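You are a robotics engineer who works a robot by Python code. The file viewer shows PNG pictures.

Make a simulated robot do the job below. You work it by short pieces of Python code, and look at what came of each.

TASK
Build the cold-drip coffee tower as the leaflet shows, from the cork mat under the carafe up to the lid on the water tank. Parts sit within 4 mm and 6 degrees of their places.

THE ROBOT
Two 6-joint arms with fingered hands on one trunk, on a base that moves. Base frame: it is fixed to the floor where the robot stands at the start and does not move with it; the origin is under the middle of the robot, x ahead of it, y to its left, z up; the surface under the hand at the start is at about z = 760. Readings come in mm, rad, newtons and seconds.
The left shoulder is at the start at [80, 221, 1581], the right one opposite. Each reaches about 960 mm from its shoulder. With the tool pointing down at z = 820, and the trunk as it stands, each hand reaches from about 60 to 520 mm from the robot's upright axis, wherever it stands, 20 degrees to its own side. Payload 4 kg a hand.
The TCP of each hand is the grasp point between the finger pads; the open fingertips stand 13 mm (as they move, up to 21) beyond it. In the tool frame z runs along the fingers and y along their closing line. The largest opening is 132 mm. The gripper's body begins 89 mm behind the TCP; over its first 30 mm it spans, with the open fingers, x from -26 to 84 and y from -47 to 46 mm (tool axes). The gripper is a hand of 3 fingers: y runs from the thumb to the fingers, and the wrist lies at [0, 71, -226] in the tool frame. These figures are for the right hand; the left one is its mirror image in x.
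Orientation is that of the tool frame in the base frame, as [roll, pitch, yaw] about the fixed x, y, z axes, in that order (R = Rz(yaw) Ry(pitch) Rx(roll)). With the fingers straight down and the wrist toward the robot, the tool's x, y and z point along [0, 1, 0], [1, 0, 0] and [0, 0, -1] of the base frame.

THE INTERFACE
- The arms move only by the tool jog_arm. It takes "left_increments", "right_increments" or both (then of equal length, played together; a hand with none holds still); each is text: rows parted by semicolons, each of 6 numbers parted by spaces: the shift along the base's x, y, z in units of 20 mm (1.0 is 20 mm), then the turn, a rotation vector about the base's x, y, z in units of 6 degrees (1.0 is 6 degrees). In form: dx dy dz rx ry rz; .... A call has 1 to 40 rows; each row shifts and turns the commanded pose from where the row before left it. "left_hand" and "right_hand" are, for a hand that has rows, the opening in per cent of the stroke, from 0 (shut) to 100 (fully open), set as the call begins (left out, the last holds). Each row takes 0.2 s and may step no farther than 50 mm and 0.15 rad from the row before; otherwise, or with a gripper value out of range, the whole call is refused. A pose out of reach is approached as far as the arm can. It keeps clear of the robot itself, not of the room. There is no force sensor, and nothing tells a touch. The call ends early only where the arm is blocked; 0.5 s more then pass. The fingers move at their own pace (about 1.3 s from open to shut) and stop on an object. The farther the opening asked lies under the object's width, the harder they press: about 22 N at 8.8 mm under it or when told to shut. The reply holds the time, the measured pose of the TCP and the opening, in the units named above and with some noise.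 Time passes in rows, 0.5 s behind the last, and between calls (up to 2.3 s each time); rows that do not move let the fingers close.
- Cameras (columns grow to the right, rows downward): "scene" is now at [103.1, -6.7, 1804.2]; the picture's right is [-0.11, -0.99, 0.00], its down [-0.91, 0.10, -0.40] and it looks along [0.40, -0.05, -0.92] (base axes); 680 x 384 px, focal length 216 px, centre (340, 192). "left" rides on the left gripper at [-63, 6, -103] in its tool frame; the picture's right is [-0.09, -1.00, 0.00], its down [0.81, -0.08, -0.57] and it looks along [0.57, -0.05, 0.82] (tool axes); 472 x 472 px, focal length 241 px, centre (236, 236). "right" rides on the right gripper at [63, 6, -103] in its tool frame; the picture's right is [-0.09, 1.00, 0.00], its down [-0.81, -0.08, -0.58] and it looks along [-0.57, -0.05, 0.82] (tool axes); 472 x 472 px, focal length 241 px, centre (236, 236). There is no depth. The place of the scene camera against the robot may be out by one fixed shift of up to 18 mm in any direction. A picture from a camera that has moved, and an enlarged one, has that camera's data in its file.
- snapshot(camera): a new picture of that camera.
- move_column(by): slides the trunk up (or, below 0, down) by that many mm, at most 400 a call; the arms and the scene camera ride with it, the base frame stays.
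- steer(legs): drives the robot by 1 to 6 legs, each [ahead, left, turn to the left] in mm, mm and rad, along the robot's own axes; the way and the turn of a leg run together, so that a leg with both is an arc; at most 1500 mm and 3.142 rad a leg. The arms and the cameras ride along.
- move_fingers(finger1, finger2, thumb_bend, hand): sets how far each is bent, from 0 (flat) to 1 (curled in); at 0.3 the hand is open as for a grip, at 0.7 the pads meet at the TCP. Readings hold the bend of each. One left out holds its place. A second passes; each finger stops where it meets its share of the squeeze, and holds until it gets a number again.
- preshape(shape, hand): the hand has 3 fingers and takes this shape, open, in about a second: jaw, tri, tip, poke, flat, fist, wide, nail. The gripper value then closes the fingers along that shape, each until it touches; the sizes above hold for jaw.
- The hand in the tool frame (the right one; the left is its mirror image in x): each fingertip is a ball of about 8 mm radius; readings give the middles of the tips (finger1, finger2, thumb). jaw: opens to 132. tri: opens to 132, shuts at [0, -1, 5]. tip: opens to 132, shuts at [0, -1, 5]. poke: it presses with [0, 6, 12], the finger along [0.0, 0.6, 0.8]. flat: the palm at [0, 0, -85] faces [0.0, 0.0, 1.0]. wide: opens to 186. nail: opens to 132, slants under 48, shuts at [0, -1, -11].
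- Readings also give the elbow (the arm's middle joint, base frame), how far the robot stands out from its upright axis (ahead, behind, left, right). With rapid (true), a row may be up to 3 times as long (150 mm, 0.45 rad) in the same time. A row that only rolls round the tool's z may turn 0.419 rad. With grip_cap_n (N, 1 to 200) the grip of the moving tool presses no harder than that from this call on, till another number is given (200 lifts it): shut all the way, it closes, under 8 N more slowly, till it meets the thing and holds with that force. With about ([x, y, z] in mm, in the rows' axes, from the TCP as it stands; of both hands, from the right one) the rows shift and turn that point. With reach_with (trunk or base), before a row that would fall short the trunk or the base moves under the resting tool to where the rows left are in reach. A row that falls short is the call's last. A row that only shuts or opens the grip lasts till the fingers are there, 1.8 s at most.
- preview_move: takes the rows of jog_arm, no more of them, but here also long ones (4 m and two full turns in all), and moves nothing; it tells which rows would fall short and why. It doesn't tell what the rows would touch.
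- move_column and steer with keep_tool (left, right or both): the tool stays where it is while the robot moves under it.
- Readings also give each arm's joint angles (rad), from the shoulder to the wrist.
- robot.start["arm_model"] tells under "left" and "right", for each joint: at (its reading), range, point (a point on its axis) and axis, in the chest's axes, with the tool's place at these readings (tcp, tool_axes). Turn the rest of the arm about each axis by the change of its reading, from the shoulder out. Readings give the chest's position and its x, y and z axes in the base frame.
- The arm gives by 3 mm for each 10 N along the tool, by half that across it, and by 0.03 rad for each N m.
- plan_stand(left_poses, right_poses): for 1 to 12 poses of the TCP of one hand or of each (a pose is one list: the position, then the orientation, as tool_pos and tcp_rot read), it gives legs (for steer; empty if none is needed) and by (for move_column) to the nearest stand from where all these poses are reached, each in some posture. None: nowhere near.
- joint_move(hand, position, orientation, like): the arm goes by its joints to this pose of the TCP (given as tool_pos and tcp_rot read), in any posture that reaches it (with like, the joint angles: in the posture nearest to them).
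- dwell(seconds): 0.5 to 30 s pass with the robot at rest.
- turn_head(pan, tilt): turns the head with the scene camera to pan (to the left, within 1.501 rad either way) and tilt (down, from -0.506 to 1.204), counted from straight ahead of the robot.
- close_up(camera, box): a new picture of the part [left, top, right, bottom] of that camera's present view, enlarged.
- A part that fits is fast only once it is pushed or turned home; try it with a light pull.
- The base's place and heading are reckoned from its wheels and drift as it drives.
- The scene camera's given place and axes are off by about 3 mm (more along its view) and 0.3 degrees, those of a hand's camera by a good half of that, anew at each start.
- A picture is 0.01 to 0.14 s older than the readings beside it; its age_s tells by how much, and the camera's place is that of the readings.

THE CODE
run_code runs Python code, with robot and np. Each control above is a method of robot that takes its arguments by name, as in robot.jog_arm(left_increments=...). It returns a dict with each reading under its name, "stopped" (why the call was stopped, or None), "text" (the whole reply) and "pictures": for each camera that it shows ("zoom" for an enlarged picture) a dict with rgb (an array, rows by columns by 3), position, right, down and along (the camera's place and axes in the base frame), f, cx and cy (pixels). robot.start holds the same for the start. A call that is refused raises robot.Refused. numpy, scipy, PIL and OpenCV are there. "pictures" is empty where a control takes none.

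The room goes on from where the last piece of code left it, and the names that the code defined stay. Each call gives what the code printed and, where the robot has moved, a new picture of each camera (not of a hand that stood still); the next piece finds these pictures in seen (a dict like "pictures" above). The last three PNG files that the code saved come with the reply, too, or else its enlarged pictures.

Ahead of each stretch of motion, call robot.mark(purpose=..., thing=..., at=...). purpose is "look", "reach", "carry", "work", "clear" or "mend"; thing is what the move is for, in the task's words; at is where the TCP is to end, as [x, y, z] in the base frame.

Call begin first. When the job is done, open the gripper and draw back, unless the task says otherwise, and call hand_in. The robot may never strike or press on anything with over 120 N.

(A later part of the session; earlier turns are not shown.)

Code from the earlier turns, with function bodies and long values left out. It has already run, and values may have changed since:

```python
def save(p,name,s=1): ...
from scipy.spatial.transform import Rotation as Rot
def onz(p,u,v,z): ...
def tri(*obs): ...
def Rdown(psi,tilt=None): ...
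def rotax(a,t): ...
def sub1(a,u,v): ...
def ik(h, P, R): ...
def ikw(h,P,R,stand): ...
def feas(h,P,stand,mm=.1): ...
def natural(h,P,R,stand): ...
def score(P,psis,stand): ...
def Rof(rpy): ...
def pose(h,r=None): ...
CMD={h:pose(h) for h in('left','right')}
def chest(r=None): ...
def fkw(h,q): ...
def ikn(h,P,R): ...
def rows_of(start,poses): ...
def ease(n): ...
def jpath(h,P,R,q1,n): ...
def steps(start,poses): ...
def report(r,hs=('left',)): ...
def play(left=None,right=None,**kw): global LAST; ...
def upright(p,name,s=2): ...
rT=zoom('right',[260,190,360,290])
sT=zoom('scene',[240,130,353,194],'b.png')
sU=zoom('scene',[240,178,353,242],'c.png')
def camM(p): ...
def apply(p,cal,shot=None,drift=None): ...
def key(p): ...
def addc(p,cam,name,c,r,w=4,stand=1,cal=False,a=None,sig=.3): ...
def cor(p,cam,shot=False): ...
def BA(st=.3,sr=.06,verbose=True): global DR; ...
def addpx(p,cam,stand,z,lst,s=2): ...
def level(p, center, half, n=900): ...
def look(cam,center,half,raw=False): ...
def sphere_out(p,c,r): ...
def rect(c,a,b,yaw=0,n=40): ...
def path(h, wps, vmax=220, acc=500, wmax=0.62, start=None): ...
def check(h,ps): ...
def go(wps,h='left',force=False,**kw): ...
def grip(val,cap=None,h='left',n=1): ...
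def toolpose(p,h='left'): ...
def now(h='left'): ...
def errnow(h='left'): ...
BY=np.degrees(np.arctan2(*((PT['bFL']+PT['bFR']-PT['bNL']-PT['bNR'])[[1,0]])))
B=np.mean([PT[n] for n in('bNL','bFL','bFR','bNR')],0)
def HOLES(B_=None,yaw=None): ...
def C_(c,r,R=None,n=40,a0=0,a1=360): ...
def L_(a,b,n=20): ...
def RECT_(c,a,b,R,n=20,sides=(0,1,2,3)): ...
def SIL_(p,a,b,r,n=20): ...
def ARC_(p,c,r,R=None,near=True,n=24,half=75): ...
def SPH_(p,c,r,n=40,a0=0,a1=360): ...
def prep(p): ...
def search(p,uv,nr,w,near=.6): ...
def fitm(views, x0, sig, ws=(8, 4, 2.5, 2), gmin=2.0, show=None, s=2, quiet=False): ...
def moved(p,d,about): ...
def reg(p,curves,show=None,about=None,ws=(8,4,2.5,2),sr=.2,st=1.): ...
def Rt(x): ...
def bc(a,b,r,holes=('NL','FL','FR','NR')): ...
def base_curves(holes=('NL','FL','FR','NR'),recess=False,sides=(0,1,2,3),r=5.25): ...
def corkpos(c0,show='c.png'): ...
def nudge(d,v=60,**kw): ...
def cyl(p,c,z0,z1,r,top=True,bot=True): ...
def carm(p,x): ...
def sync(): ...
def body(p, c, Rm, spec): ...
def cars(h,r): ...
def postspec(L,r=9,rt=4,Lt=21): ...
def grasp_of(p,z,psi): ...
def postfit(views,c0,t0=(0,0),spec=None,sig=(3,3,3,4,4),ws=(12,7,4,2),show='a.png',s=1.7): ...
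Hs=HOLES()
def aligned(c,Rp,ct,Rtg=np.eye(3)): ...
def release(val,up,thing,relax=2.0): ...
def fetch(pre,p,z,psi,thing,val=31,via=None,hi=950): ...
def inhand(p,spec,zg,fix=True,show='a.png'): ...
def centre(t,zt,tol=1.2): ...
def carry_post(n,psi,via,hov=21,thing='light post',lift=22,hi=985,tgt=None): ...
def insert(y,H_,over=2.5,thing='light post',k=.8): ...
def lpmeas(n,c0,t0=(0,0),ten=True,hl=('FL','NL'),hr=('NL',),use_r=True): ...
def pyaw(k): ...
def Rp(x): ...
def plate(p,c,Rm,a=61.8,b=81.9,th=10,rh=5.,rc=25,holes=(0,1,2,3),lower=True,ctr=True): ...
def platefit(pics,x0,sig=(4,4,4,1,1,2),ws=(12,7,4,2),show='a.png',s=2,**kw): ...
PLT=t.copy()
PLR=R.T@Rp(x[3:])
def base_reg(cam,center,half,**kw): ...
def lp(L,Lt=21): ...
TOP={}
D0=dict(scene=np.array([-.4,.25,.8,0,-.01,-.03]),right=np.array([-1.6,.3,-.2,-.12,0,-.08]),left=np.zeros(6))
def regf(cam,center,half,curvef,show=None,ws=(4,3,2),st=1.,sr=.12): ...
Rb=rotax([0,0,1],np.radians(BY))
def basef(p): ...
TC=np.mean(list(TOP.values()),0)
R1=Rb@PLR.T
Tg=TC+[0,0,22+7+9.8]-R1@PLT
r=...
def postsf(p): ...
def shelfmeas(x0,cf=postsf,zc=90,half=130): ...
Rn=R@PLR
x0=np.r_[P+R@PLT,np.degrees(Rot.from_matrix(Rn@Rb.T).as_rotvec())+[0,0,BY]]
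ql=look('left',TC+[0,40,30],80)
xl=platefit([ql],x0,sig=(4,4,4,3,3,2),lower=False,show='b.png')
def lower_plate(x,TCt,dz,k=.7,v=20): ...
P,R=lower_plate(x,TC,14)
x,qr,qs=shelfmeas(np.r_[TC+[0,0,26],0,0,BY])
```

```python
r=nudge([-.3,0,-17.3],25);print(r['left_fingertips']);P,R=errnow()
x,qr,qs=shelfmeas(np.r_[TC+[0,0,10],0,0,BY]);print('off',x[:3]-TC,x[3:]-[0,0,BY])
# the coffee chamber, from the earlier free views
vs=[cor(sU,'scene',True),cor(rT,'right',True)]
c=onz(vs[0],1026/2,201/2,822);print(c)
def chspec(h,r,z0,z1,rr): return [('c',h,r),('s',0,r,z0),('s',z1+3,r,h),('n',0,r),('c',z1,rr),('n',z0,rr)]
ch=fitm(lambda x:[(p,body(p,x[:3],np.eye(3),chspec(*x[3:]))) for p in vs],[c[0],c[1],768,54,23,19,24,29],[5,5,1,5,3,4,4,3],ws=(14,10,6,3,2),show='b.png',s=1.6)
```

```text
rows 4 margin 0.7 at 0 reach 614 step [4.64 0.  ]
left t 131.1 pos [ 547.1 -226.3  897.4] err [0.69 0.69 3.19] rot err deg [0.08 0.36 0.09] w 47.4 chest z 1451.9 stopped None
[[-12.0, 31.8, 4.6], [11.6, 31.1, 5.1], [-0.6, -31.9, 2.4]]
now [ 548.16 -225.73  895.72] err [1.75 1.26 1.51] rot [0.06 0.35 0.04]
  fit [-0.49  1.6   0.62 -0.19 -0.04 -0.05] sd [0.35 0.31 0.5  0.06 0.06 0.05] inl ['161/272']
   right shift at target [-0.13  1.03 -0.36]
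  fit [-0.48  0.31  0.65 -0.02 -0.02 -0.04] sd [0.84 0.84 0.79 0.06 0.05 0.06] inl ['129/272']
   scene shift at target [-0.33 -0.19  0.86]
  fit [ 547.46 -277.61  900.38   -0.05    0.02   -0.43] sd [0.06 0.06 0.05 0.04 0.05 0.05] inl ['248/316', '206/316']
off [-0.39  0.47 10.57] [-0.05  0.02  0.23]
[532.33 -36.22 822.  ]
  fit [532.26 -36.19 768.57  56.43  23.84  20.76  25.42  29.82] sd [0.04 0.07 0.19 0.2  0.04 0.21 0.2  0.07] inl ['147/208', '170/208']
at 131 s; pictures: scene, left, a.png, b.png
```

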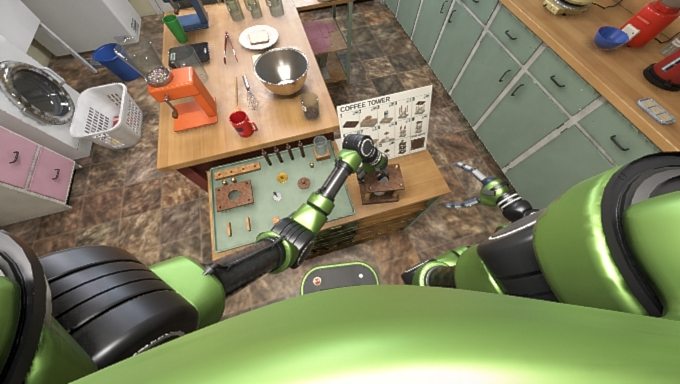

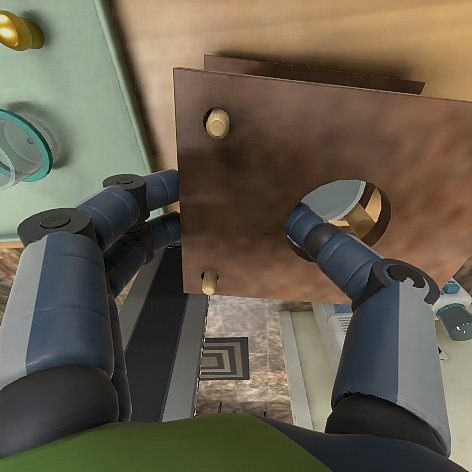

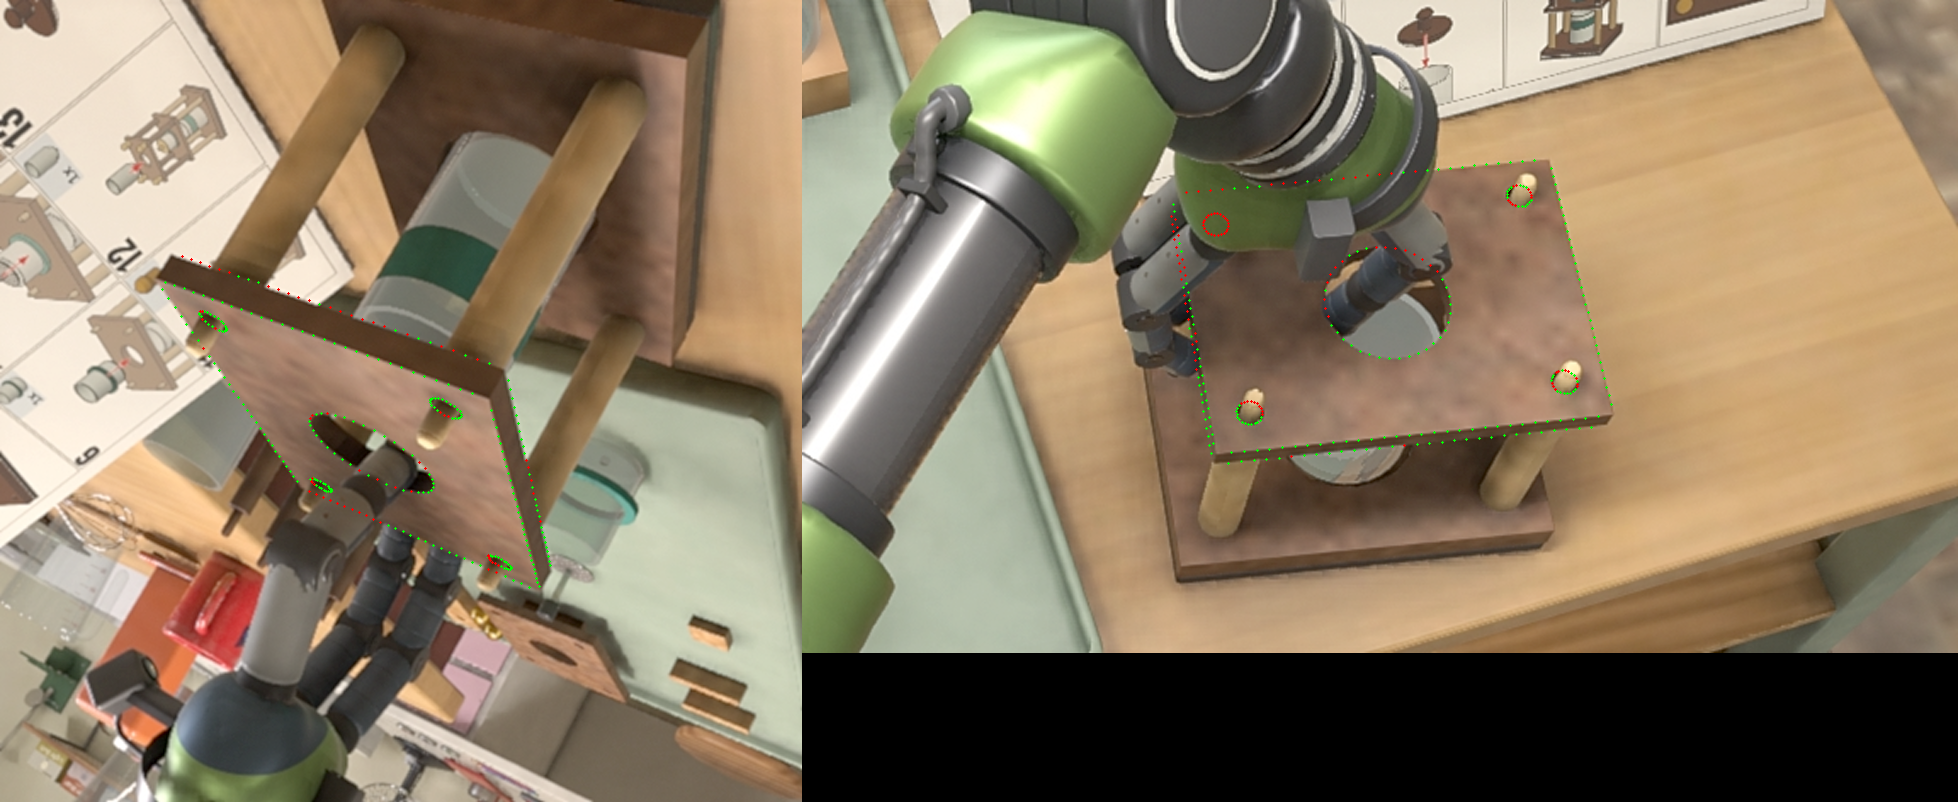

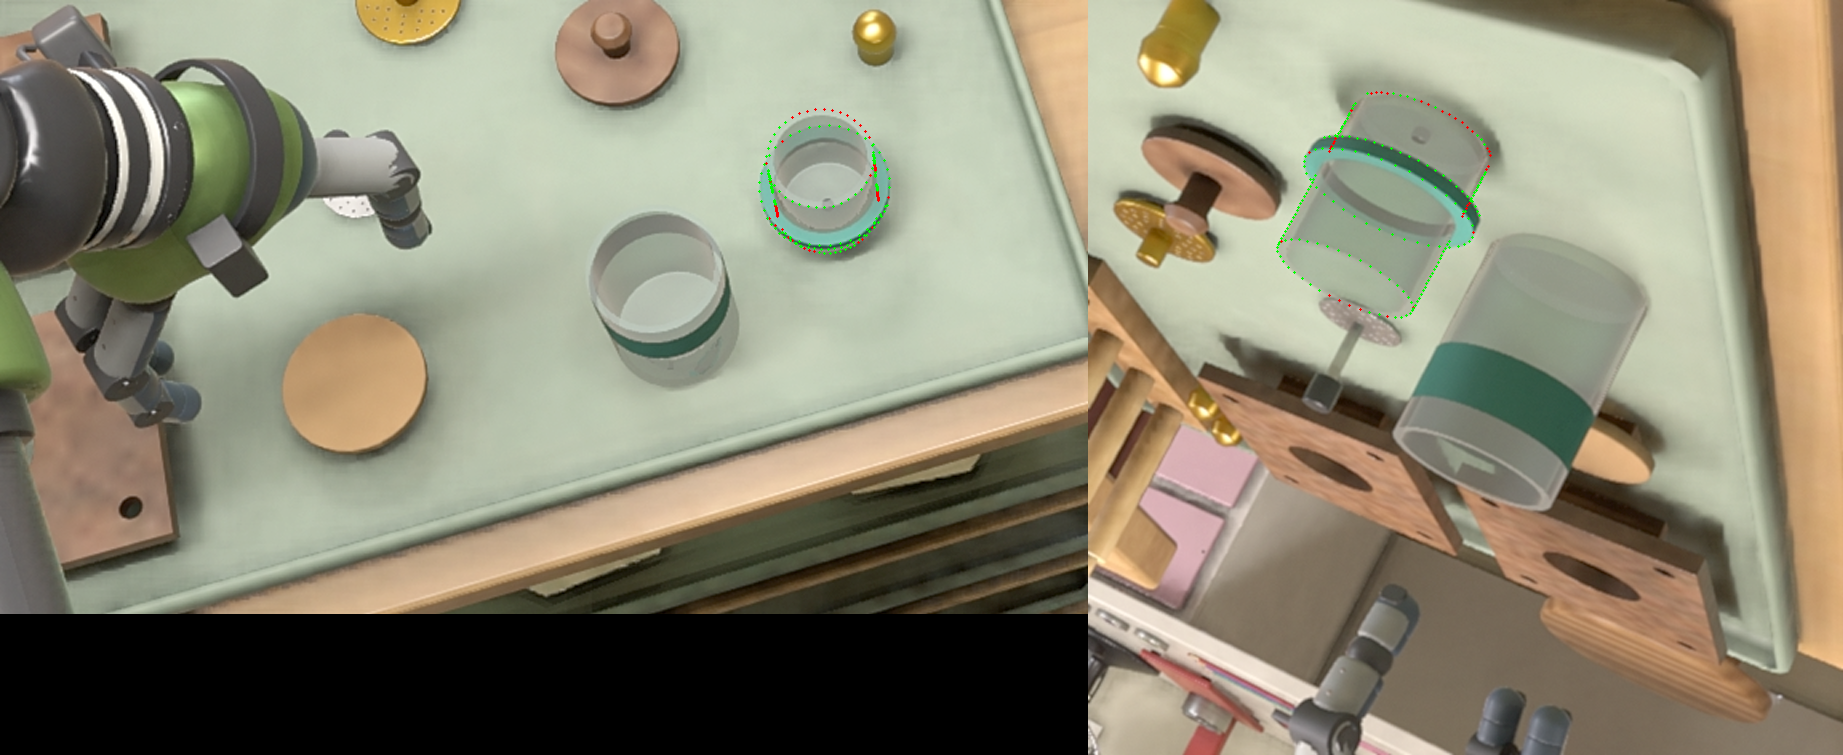

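```python
robot.mark(purpose='clear',thing='middle shelf',at=(CMD['left'][0]+[0,0,45]).tolist())
r=grip(53)
OFF=np.array([.3,1.6,0]);G=grasp_of(ch[:3]+[-.5,0,0],818.5,105);P0=CMD['left'][0]
robot.mark(purpose='reach',thing='coffee chamber',at=G.tolist())
r=go([(P0+[0,0,15],None,80),(P0+[0,0,48],None,None,15),([535,-110,935],Rdown(100),None,50),([G[0],G[1],870],Rdown(105),None,25),(G,None,90)])
P,R=errnow()
CHS=chspec(56.2,23.8,20.8,25.4,29.8)
vs=[look('left',ch[:3]+[0,0,35],55)]
y=postfit(vs,ch[:3],spec=CHS,sig=(3,3,1,.3,.3),ws=(14,8,4,2),show='b.png');t=R.T@(y[:3]+[0,0,46]-P);print('in tool',t)
x,qr,qs=shelfmeas(np.r_[TC+[0,0,10],0,0,BY]);print('off',x[:3]-TC,x[3:]-[0,0,BY]);SH=x.copy()
```

```text
left t 132.3 pos [ 547.1 -226.1  896.8] err [0.69 0.89 2.59] rot err deg [0.08 0.36 0.09] w 68.9 chest z 1451.8 stopped None
tips [[-11.6, 43.1, 6.6], [12.8, 43.0, 5.5], [0.0, -44.5, 4.5]] [0.49, 0.49, 0.48]
rows 11 margin 0.58 at 3 reach 610 step [43.2   0.07]
left t 135.0 pos [533.9 -37.6 819.7] err [1.43 0.06 1.2 ] rot err deg [-0.18  0.31 -0.07] w 69.0 chest z 1452.0 stopped None
now [533.48 -36.85 819.48] err [1.01 0.81 0.98] rot [ 0.02  0.18 -0.01]
  fit [532.86 -35.35 768.33  -0.12   0.16] sd [0.07 0.06 0.1  0.09 0.08] inl ['142/208']
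in tool [0.19 1.61 5.15]
  fit [-0.63  1.57  0.55 -0.18 -0.05 -0.06] sd [0.35 0.3  0.49 0.07 0.06 0.05] inl ['154/272']
   right shift at target [-0.17  0.99 -0.32]
  fit [-0.59  0.35  0.92 -0.01 -0.01 -0.02] sd [0.82 0.84 0.76 0.05 0.05 0.06] inl ['150/272']
   scene shift at target [-0.46  0.01  1.07]
  fit [ 547.56 -277.65  900.39    0.05   -0.02   -0.44] sd [0.05 0.04 0.04 0.04 0.05 0.05] inl ['253/316', '273/316']
off [-0.29  0.43 10.58] [ 0.05 -0.02  0.22]
at 135 s; pictures: scene, left, b.png, a.png
```

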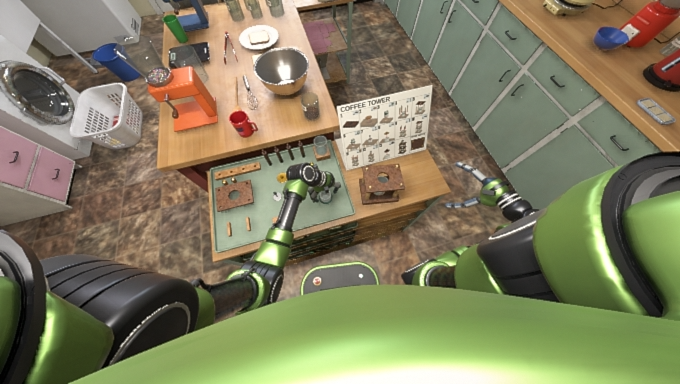

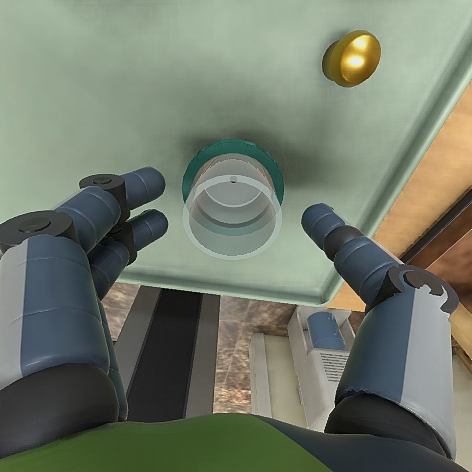

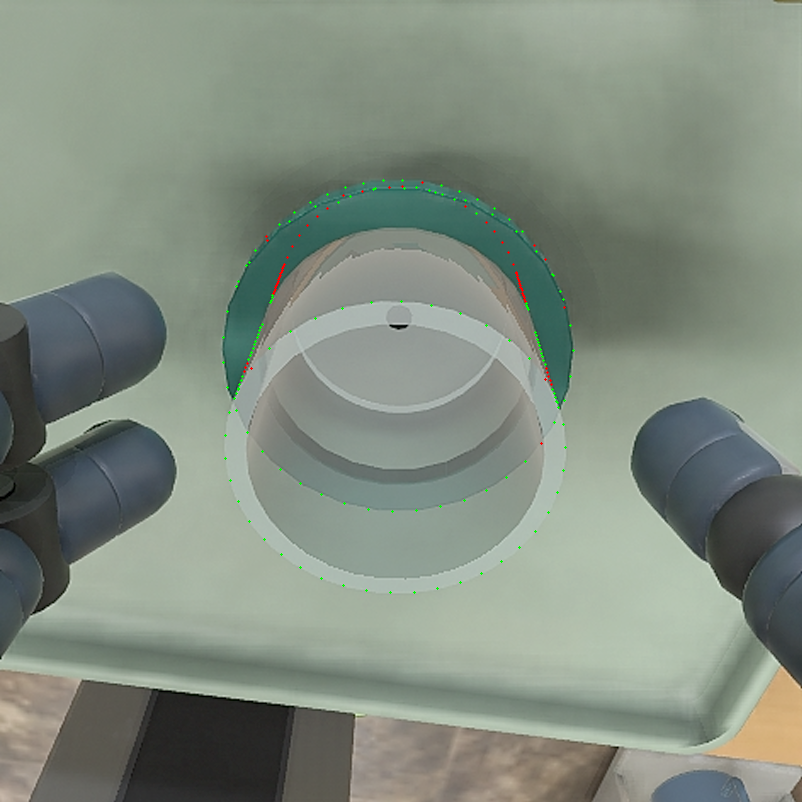

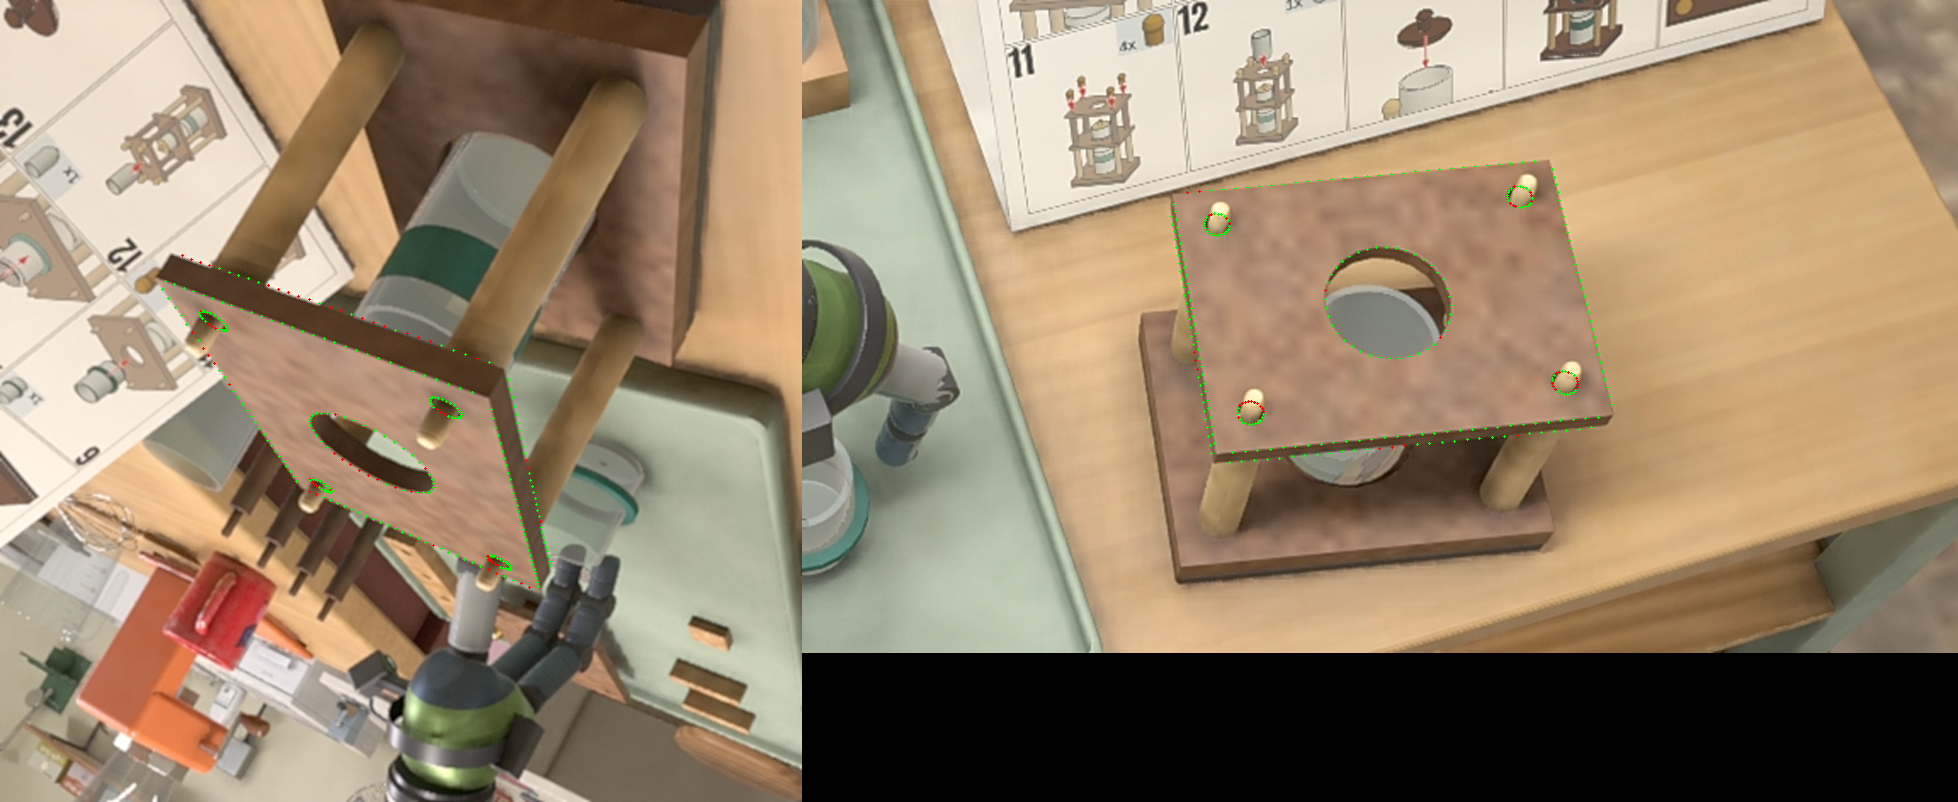

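```python
SC=SH[:3].copy();RS=Rp([0,0,SH[5]])
r=grip(18,cap=14);P,R=errnow()
y=postfit([look('left',ch[:3]+[0,0,35],55)],y[:3],spec=CHS,sig=(3,3,1,3,3),ws=(8,4,2),show='b.png');CB=R.T@(y[:3]-P);CR=R.T@Rt(y[3:5]);print(CB)
def upright_R(psi,Rin):
    R1=Rdown(psi);return Rot.align_vectors([[0,0,1]],[R1@Rin@[0,0,1]])[0].as_matrix()@R1
R1=upright_R(98,CR);Tg=SC+[0,0,6]-R1@CB;P0=CMD['left'][0]
robot.mark(purpose='carry',thing='coffee chamber',at=(Tg-[0,0,27]).tolist())
r=go([(P0+[0,0,12],None,70),([P0[0],P0[1]-20,985],None,None,70),([Tg[0],Tg[1],985],R1,None,22),(Tg,None,70)]);P,R=errnow()
def shelff(p,ctr=False,holes=()):
    plate.lock={};return plate(p,SC,RS,57.9,77.8,9.5,5.0,24.9,holes=holes,ctr=ctr)
def views3(center,half=95,cams=('left','right','scene'),ctr=False,cf=None):
    return [regf(c,center,half,cf or (lambda p:shelff(p,ctr)),ws=(7,4,2.5,2) if c=='left' else (4,3,2),sr=.15) for c in cams]
vs=views3(SC+[0,0,15],ctr=True)
y=postfit(vs,P+R@CB,spec=CHS,ws=(8,4,2.5,2),s=1.2);print('bottom - hole',y[:3]-SC,y[3:5])
```

```text
left t 136.3 pos [533.7 -37.7 819.6] err [ 1.23 -0.04  1.1 ] rot err deg [-0.18  0.31 -0.07] w 41.2 chest z 1452.0 stopped None
tips [[-12.4, 28.8, 5.4], [12.4, 28.3, 4.9], [0.4, -28.5, 2.8]] [0.57, 0.57, 0.58]
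now [533.28 -36.96 819.38] err [0.81 0.7  0.88] rot [ 0.01  0.17 -0.02]
  fit [532.6  -35.26 769.17  -1.22  -0.33] sd [0.07 0.08 0.1  0.1  0.09] inl ['138/208']
[ 0.07  1.77 50.21]
rows 13 margin 0.47 at 5 reach 610 step [41.72  0.03]
left t 139.4 pos [ 548.6 -281.9  957.4] err [ 0.42 -1.38  0.86] rot err deg [ 0.28  0.33 -0.23] w 41.2 chest z 1453.1 stopped None
now [ 547.85 -281.45  957.57] err [-0.34 -0.93  1.02] rot [ 0.1   0.29 -0.25]
  fit [-1.3  -0.29  0.75  0.   -0.03  0.03] sd [0.34 0.43 0.19 0.12 0.12 0.07] inl ['112/160']
   left shift at target [-1.22 -0.32  0.71]
  fit [-0.95  0.72  1.17 -0.15  0.05 -0.08] sd [0.37 0.36 0.39 0.04 0.05 0.06] inl ['180/220']
   right shift at target [-0.61  0.26  0.18]
  fit [-1.05  0.67  1.25 -0.01 -0.03 -0.05] sd [0.81 0.85 0.73 0.06 0.06 0.06] inl ['161/220']
   scene shift at target [-0.77  0.21  1.53]
  fit [ 545.96 -278.59  907.99    0.59   -0.11] sd [0.07 0.08 0.05 0.11 0.1 ] inl ['133/208', '123/208', '106/208']
bottom - hole [-1.6  -0.94  7.6 ] [ 0.59 -0.11]
at 139 s; pictures: scene, left, b.png, a.png
```

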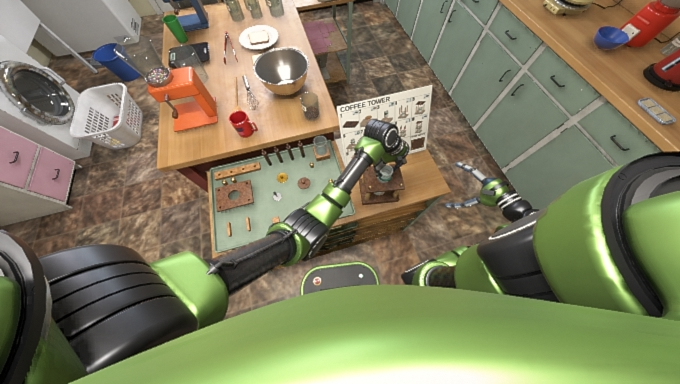

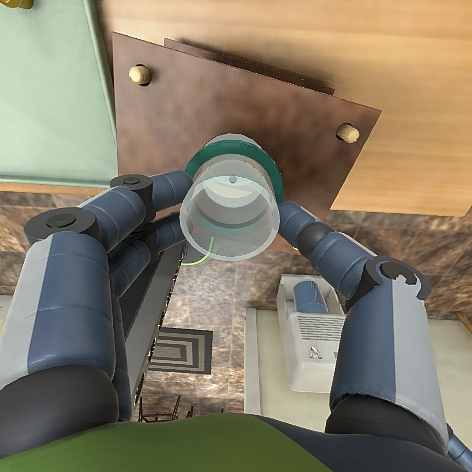

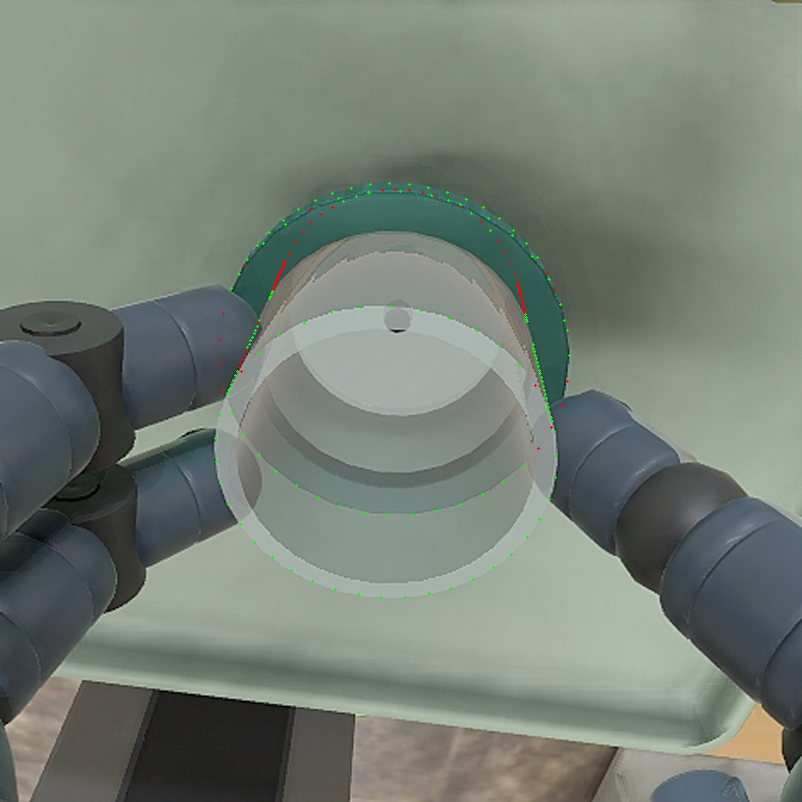

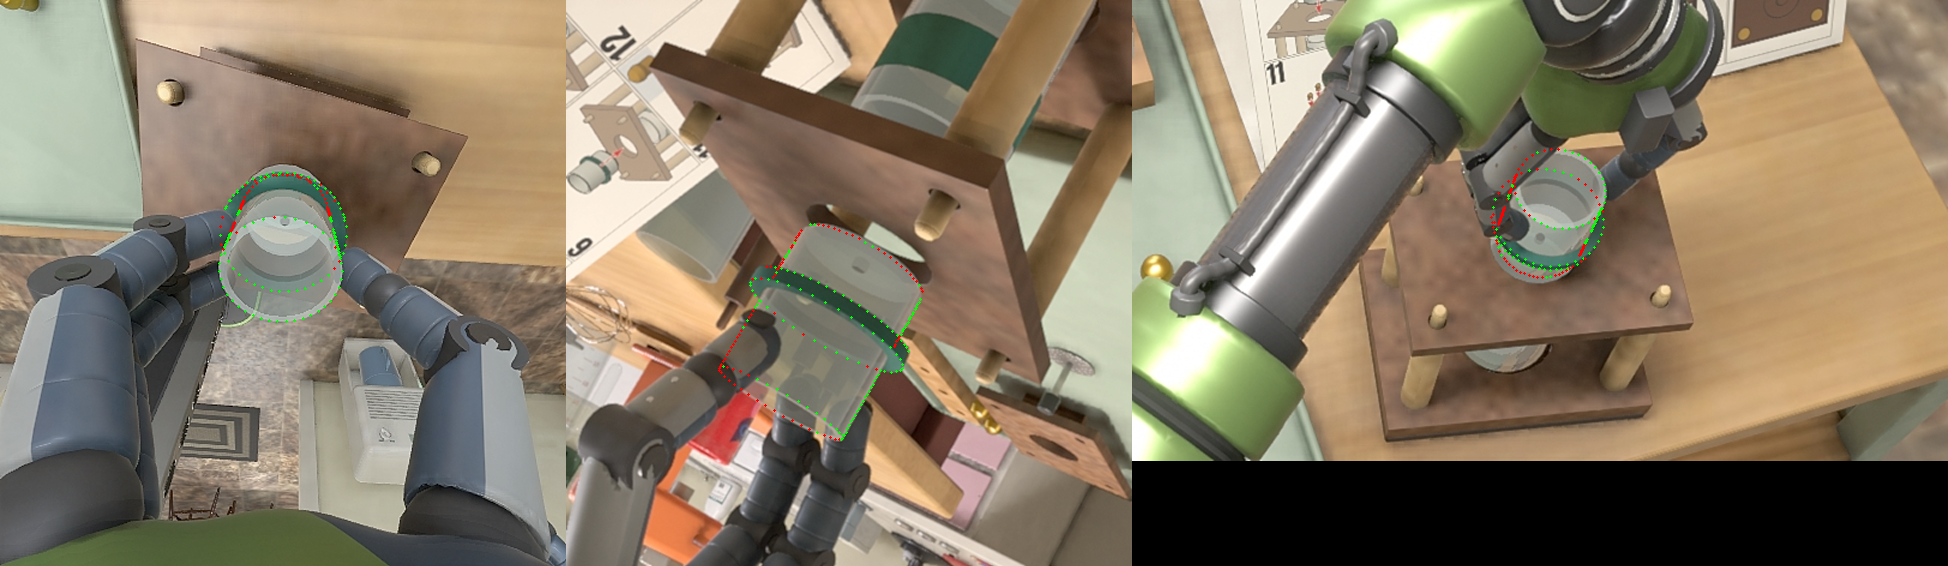

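```python
def approach(y,tgt,z1,z2,k=.8,v=20):
    ct=np.r_[y[:2]+(tgt[:2]-y[:2])*k,tgt[2]+z1];Pn,Rn=aligned(y[:3],Rt(y[3:5]),ct)
    r=go([(Pn,Rn,20)]+([(Pn+[0,0,z2-z1],None,v)] if z2!=z1 else []));return errnow()
P,R=approach(y,SC,3,-4)
y=postfit(views3(SC+[0,0,15]),SC-[0,0,4],spec=CHS[:3]+CHS[4:],ws=(8,4,2.5,2),s=1.2);print('bottom - hole',y[:3]-SC,y[3:5])
if y[2]-SC[2]<-2.3:
    r=nudge(np.r_[(SC-y[:3])[:2]*.5,SC[2]-20.8-y[2]-1.0],35);P,R=errnow()
    y=postfit(views3(SC+[0,0,15]),SC-[0,0,20.8],spec=[CHS[0],CHS[2]]+CHS[4:],ws=(8,4,2.5,2),s=1.2);print('bottom - hole',y[:3]-SC,y[3:5])
```

```text
rows 4 margin 0.55 at 0 reach 614 step [3.19 0.01]
left t 140.5 pos [ 550.  -278.3  947.5] err [0.45 0.95 2.54] rot err deg [ 0.16  0.3  -0.35] w 41.2 chest z 1453.1 stopped None
now [ 549.5  -278.88  945.5 ] err [-0.05  0.37  0.53] rot [ 0.21  0.2  -0.27]
  fit [-1.18 -0.08  1.73 -0.02 -0.03  0.04] sd [0.3  0.43 0.18 0.13 0.11 0.07] inl ['94/120']
   left shift at target [-1.12 -0.17  1.71]
  fit [-1.    0.48  1.1  -0.14  0.04 -0.09] sd [0.38 0.37 0.4  0.04 0.05 0.06] inl ['158/180']
   right shift at target [-0.58  0.01  0.18]
  fit [-0.94  0.58  1.24 -0.02 -0.02 -0.04] sd [0.83 0.85 0.73 0.06 0.06 0.06] inl ['137/180']
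   scene shift at target [-0.8   0.    1.48]
  fit [ 547.86 -276.54  896.91   -0.16   -0.19] sd [0.07 0.09 0.05 0.11 0.1 ] inl ['131/184', '119/184', '99/184']
bottom - hole [ 0.3   1.11 -3.48] [-0.16 -0.19]
rows 3 margin 0.57 at 0 reach 623 step [6.93 0.  ]
left t 141.5 pos [ 546.7 -279.   928.9] err [-2.7   0.81  2.25] rot err deg [ 0.17  0.24 -0.23] w 41.2 chest z 1451.8 stopped None
now [ 548.72 -280.51  928.43] err [-0.69 -0.7   1.78] rot [ 0.34  0.25 -0.23]
  fit [-1.72  0.81  1.64  0.03 -0.03  0.06] sd [0.25 0.4  0.16 0.12 0.1  0.06] inl ['89/120']
   left shift at target [-1.65  0.82  1.61]
  fit [-1.43  0.35  0.88 -0.19 -0.04 -0.04] sd [0.38 0.37 0.4  0.04 0.05 0.06] inl ['158/180']
   right shift at target [-1.13 -0.08 -0.09]
  fit [-0.61  0.62  1.14 -0.03  0.01 -0.  ] sd [0.86 0.86 0.74 0.06 0.06 0.06] inl ['129/180']
   scene shift at target [-0.77  0.19  1.19]
  fit [ 546.41 -276.55  880.32    0.33   -0.19] sd [0.1  0.12 0.05 0.14 0.13] inl ['113/144', '87/144', '100/144']
bottom - hole [ -1.15   1.1  -20.07] [ 0.33 -0.19]
at 142 s; pictures: scene, left, a.png
```

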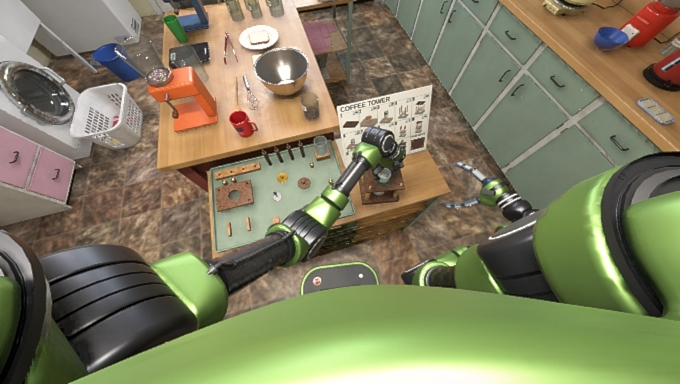

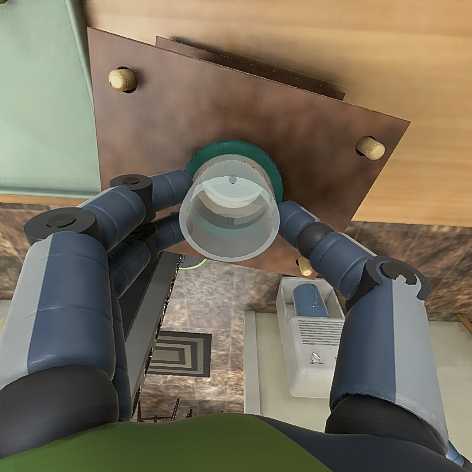

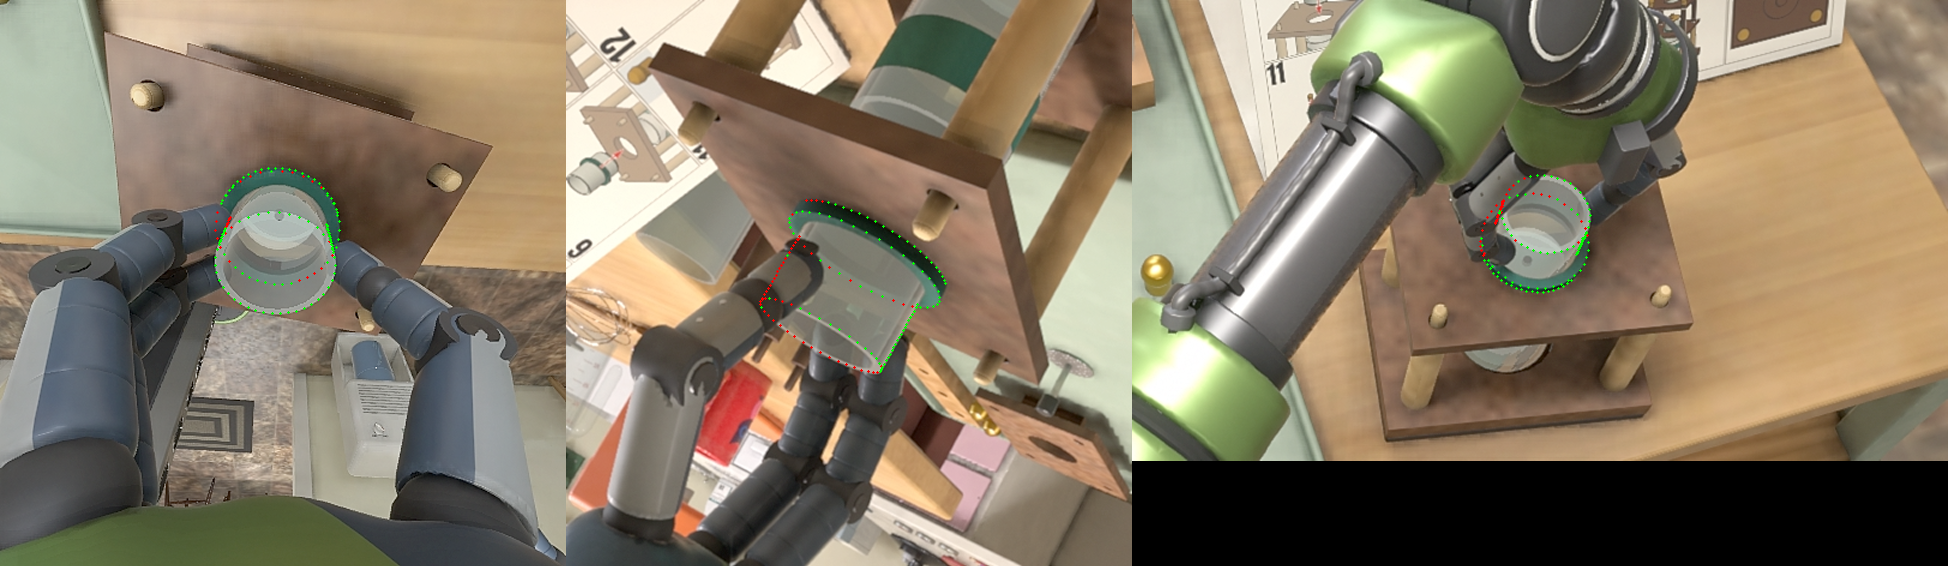

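```python
CHP=y[:3].copy()
rT1=cor(rT,'right',True);sT1=cor(sT,'scene',True)
q=level(rT1,[570,180,795],45);save(q,'a.png')
q2=level(rT1,[640,100,785],60);save(q2,'b.png')
sF=look('scene',[600,130,790],80);sF=moved(sF,D0['scene'],sF['position']);save(sF,'c.png',2)
```

```text
at 142 s; pictures: a.png, b.png, c.png
```

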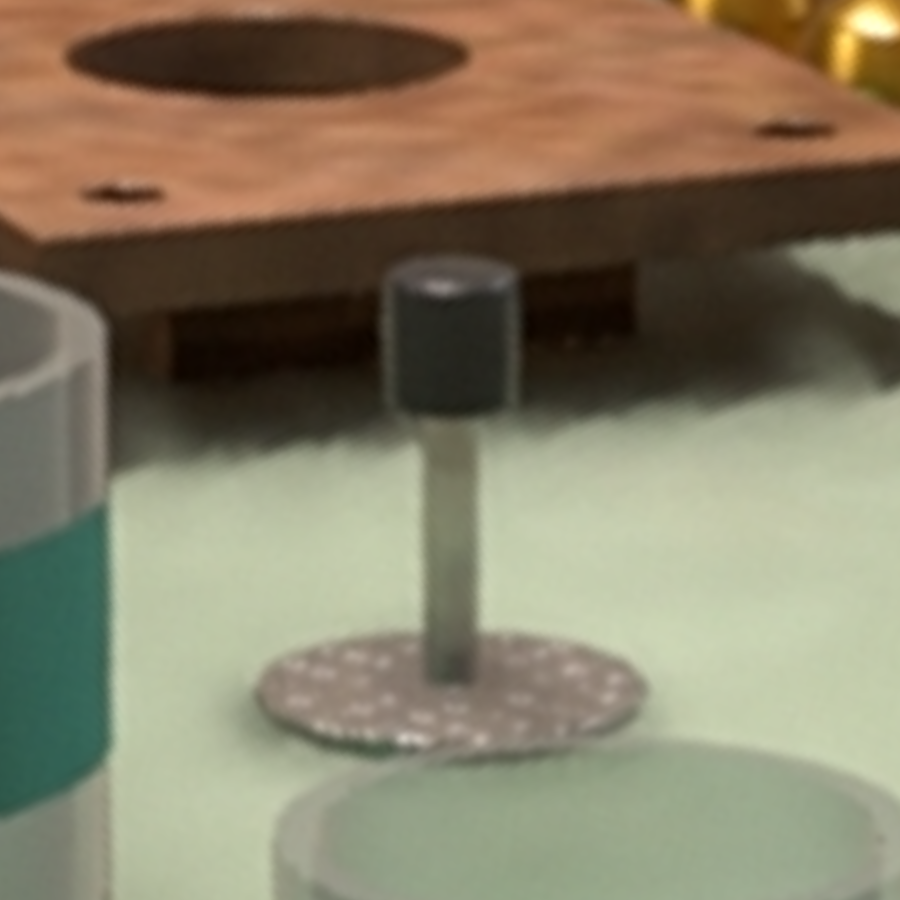

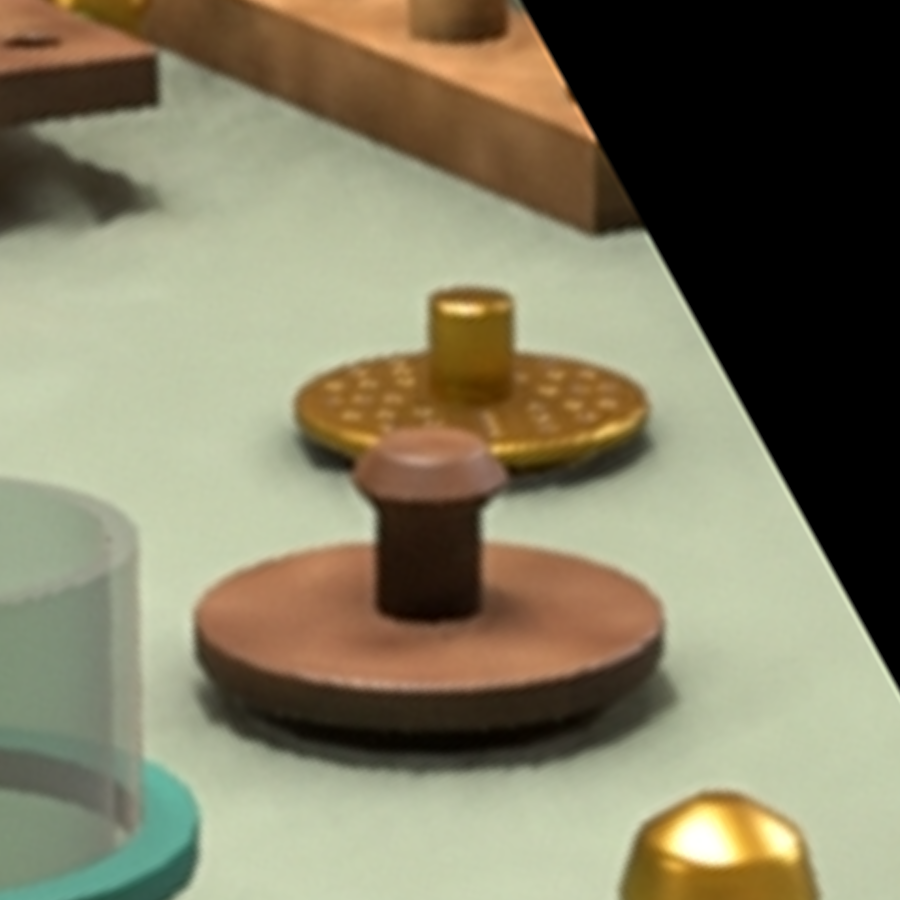

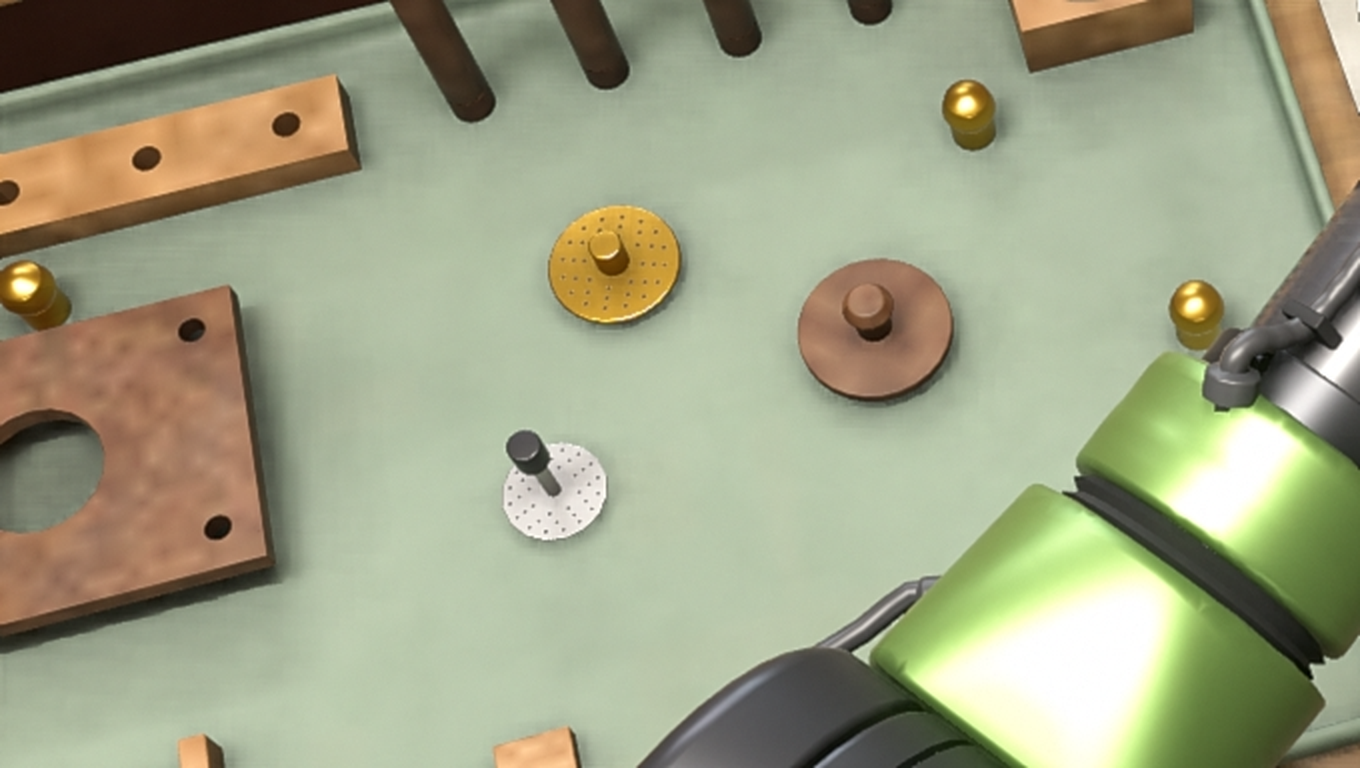

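```python
Z0=768.3
def fspec(rd,zd,rk,z0,z1): return [('c',zd,rd),('s',z0,rk,z1-1),('f',z1,rk-.3),('n',z0,rk),('s',zd+3,2.5,z0-3)]
c=onz(sF,555/2,491/2,770);print(c,tri((q,452,690),(sF,555/2,491/2)),tri((q,452,275),(sF,524/2,445/2)))
F=fitm(lambda x:[(p,body(p,np.r_[x[:2],Z0],np.eye(3),fspec(*x[2:]))) for p in(rT1,sF)],[c[0],c[1],19.3,2,6.5,31,45],[3,3,2,2,1,3,3],ws=(6,4,2),show='a.png',s=1.6)
def gspec(rd,zd,rk,z1): return [('c',zd,rd),('s',zd+2,rk,z1-1),('c',z1,rk-.3)]
c=onz(sF,615/2,264/2,776);print(c,tri((q2,472,403),(sF,615/2,264/2)),tri((q2,472,298),(sF,605/2,244/2)))
Gd=fitm(lambda x:[(p,body(p,np.r_[x[:2],Z0],np.eye(3),gspec(*x[2:]))) for p in(rT1,sF)],[c[0],c[1],25,7,6,23],[3,3,2,2,1,3],ws=(6,4,2),show='b.png',s=1.6)
def lspec(rd,zd,rk,zh,rh,z1): return [('c',zd,rd),('s',zd+2,rk,zh-5),('n',zh,rh),('f',z1,rh-3),('n',zd-5,rd)]
c=onz(sF,876/2,329/2,780);print(c,tri((q2,430,615),(sF,876/2,329/2)),tri((q2,432,445),(sF,868/2,303/2)))
Ld=fitm(lambda x:[(p,body(p,np.r_[x[:2],Z0],np.eye(3),lspec(*x[2:]))) for p in(rT1,sF)],[c[0],c[1],29,10,6.5,30,9.5,34],[3,3,2,2,1,3,1,3],ws=(6,4,2),show='c.png',s=1.6)
```

```text
[570.71 182.07 770.  ] (array([570.86, 182.26, 769.29]), [0.2, 0.2]) (array([570.8 , 182.02, 812.55]), [0.1, 0.1])
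  fit [570.75 182.27  19.61   1.38   6.21  31.13  44.62] sd [0.07 0.07 0.09 0.12 0.07 0.12 0.11] inl ['119/168', '157/168']
[662.17 157.59 776.  ] (array([663.89, 158.32, 772.97]), [0.0, 0.0]) (array([664.07, 158.34, 788.75]), [0.2, 0.2])
  fit [663.97 158.62  25.83   4.71   6.26  19.92] sd [0.09 0.1  0.1  0.14 0.06 0.14] inl ['96/120', '100/120']
[620.22  57.01 780.  ] (array([622.02,  57.35, 777.13]), [0.3, 0.3]) (array([622.01,  56.93, 799.58]), [0.5, 0.5])
  fit [622.34  57.77  29.72   9.04   6.53  26.81   9.66  31.69] sd [0.06 0.1  0.07 0.09 0.07 0.14 0.12 0.13] inl ['140/152', '111/152']
at 142 s; pictures: a.png, b.png, c.png
```

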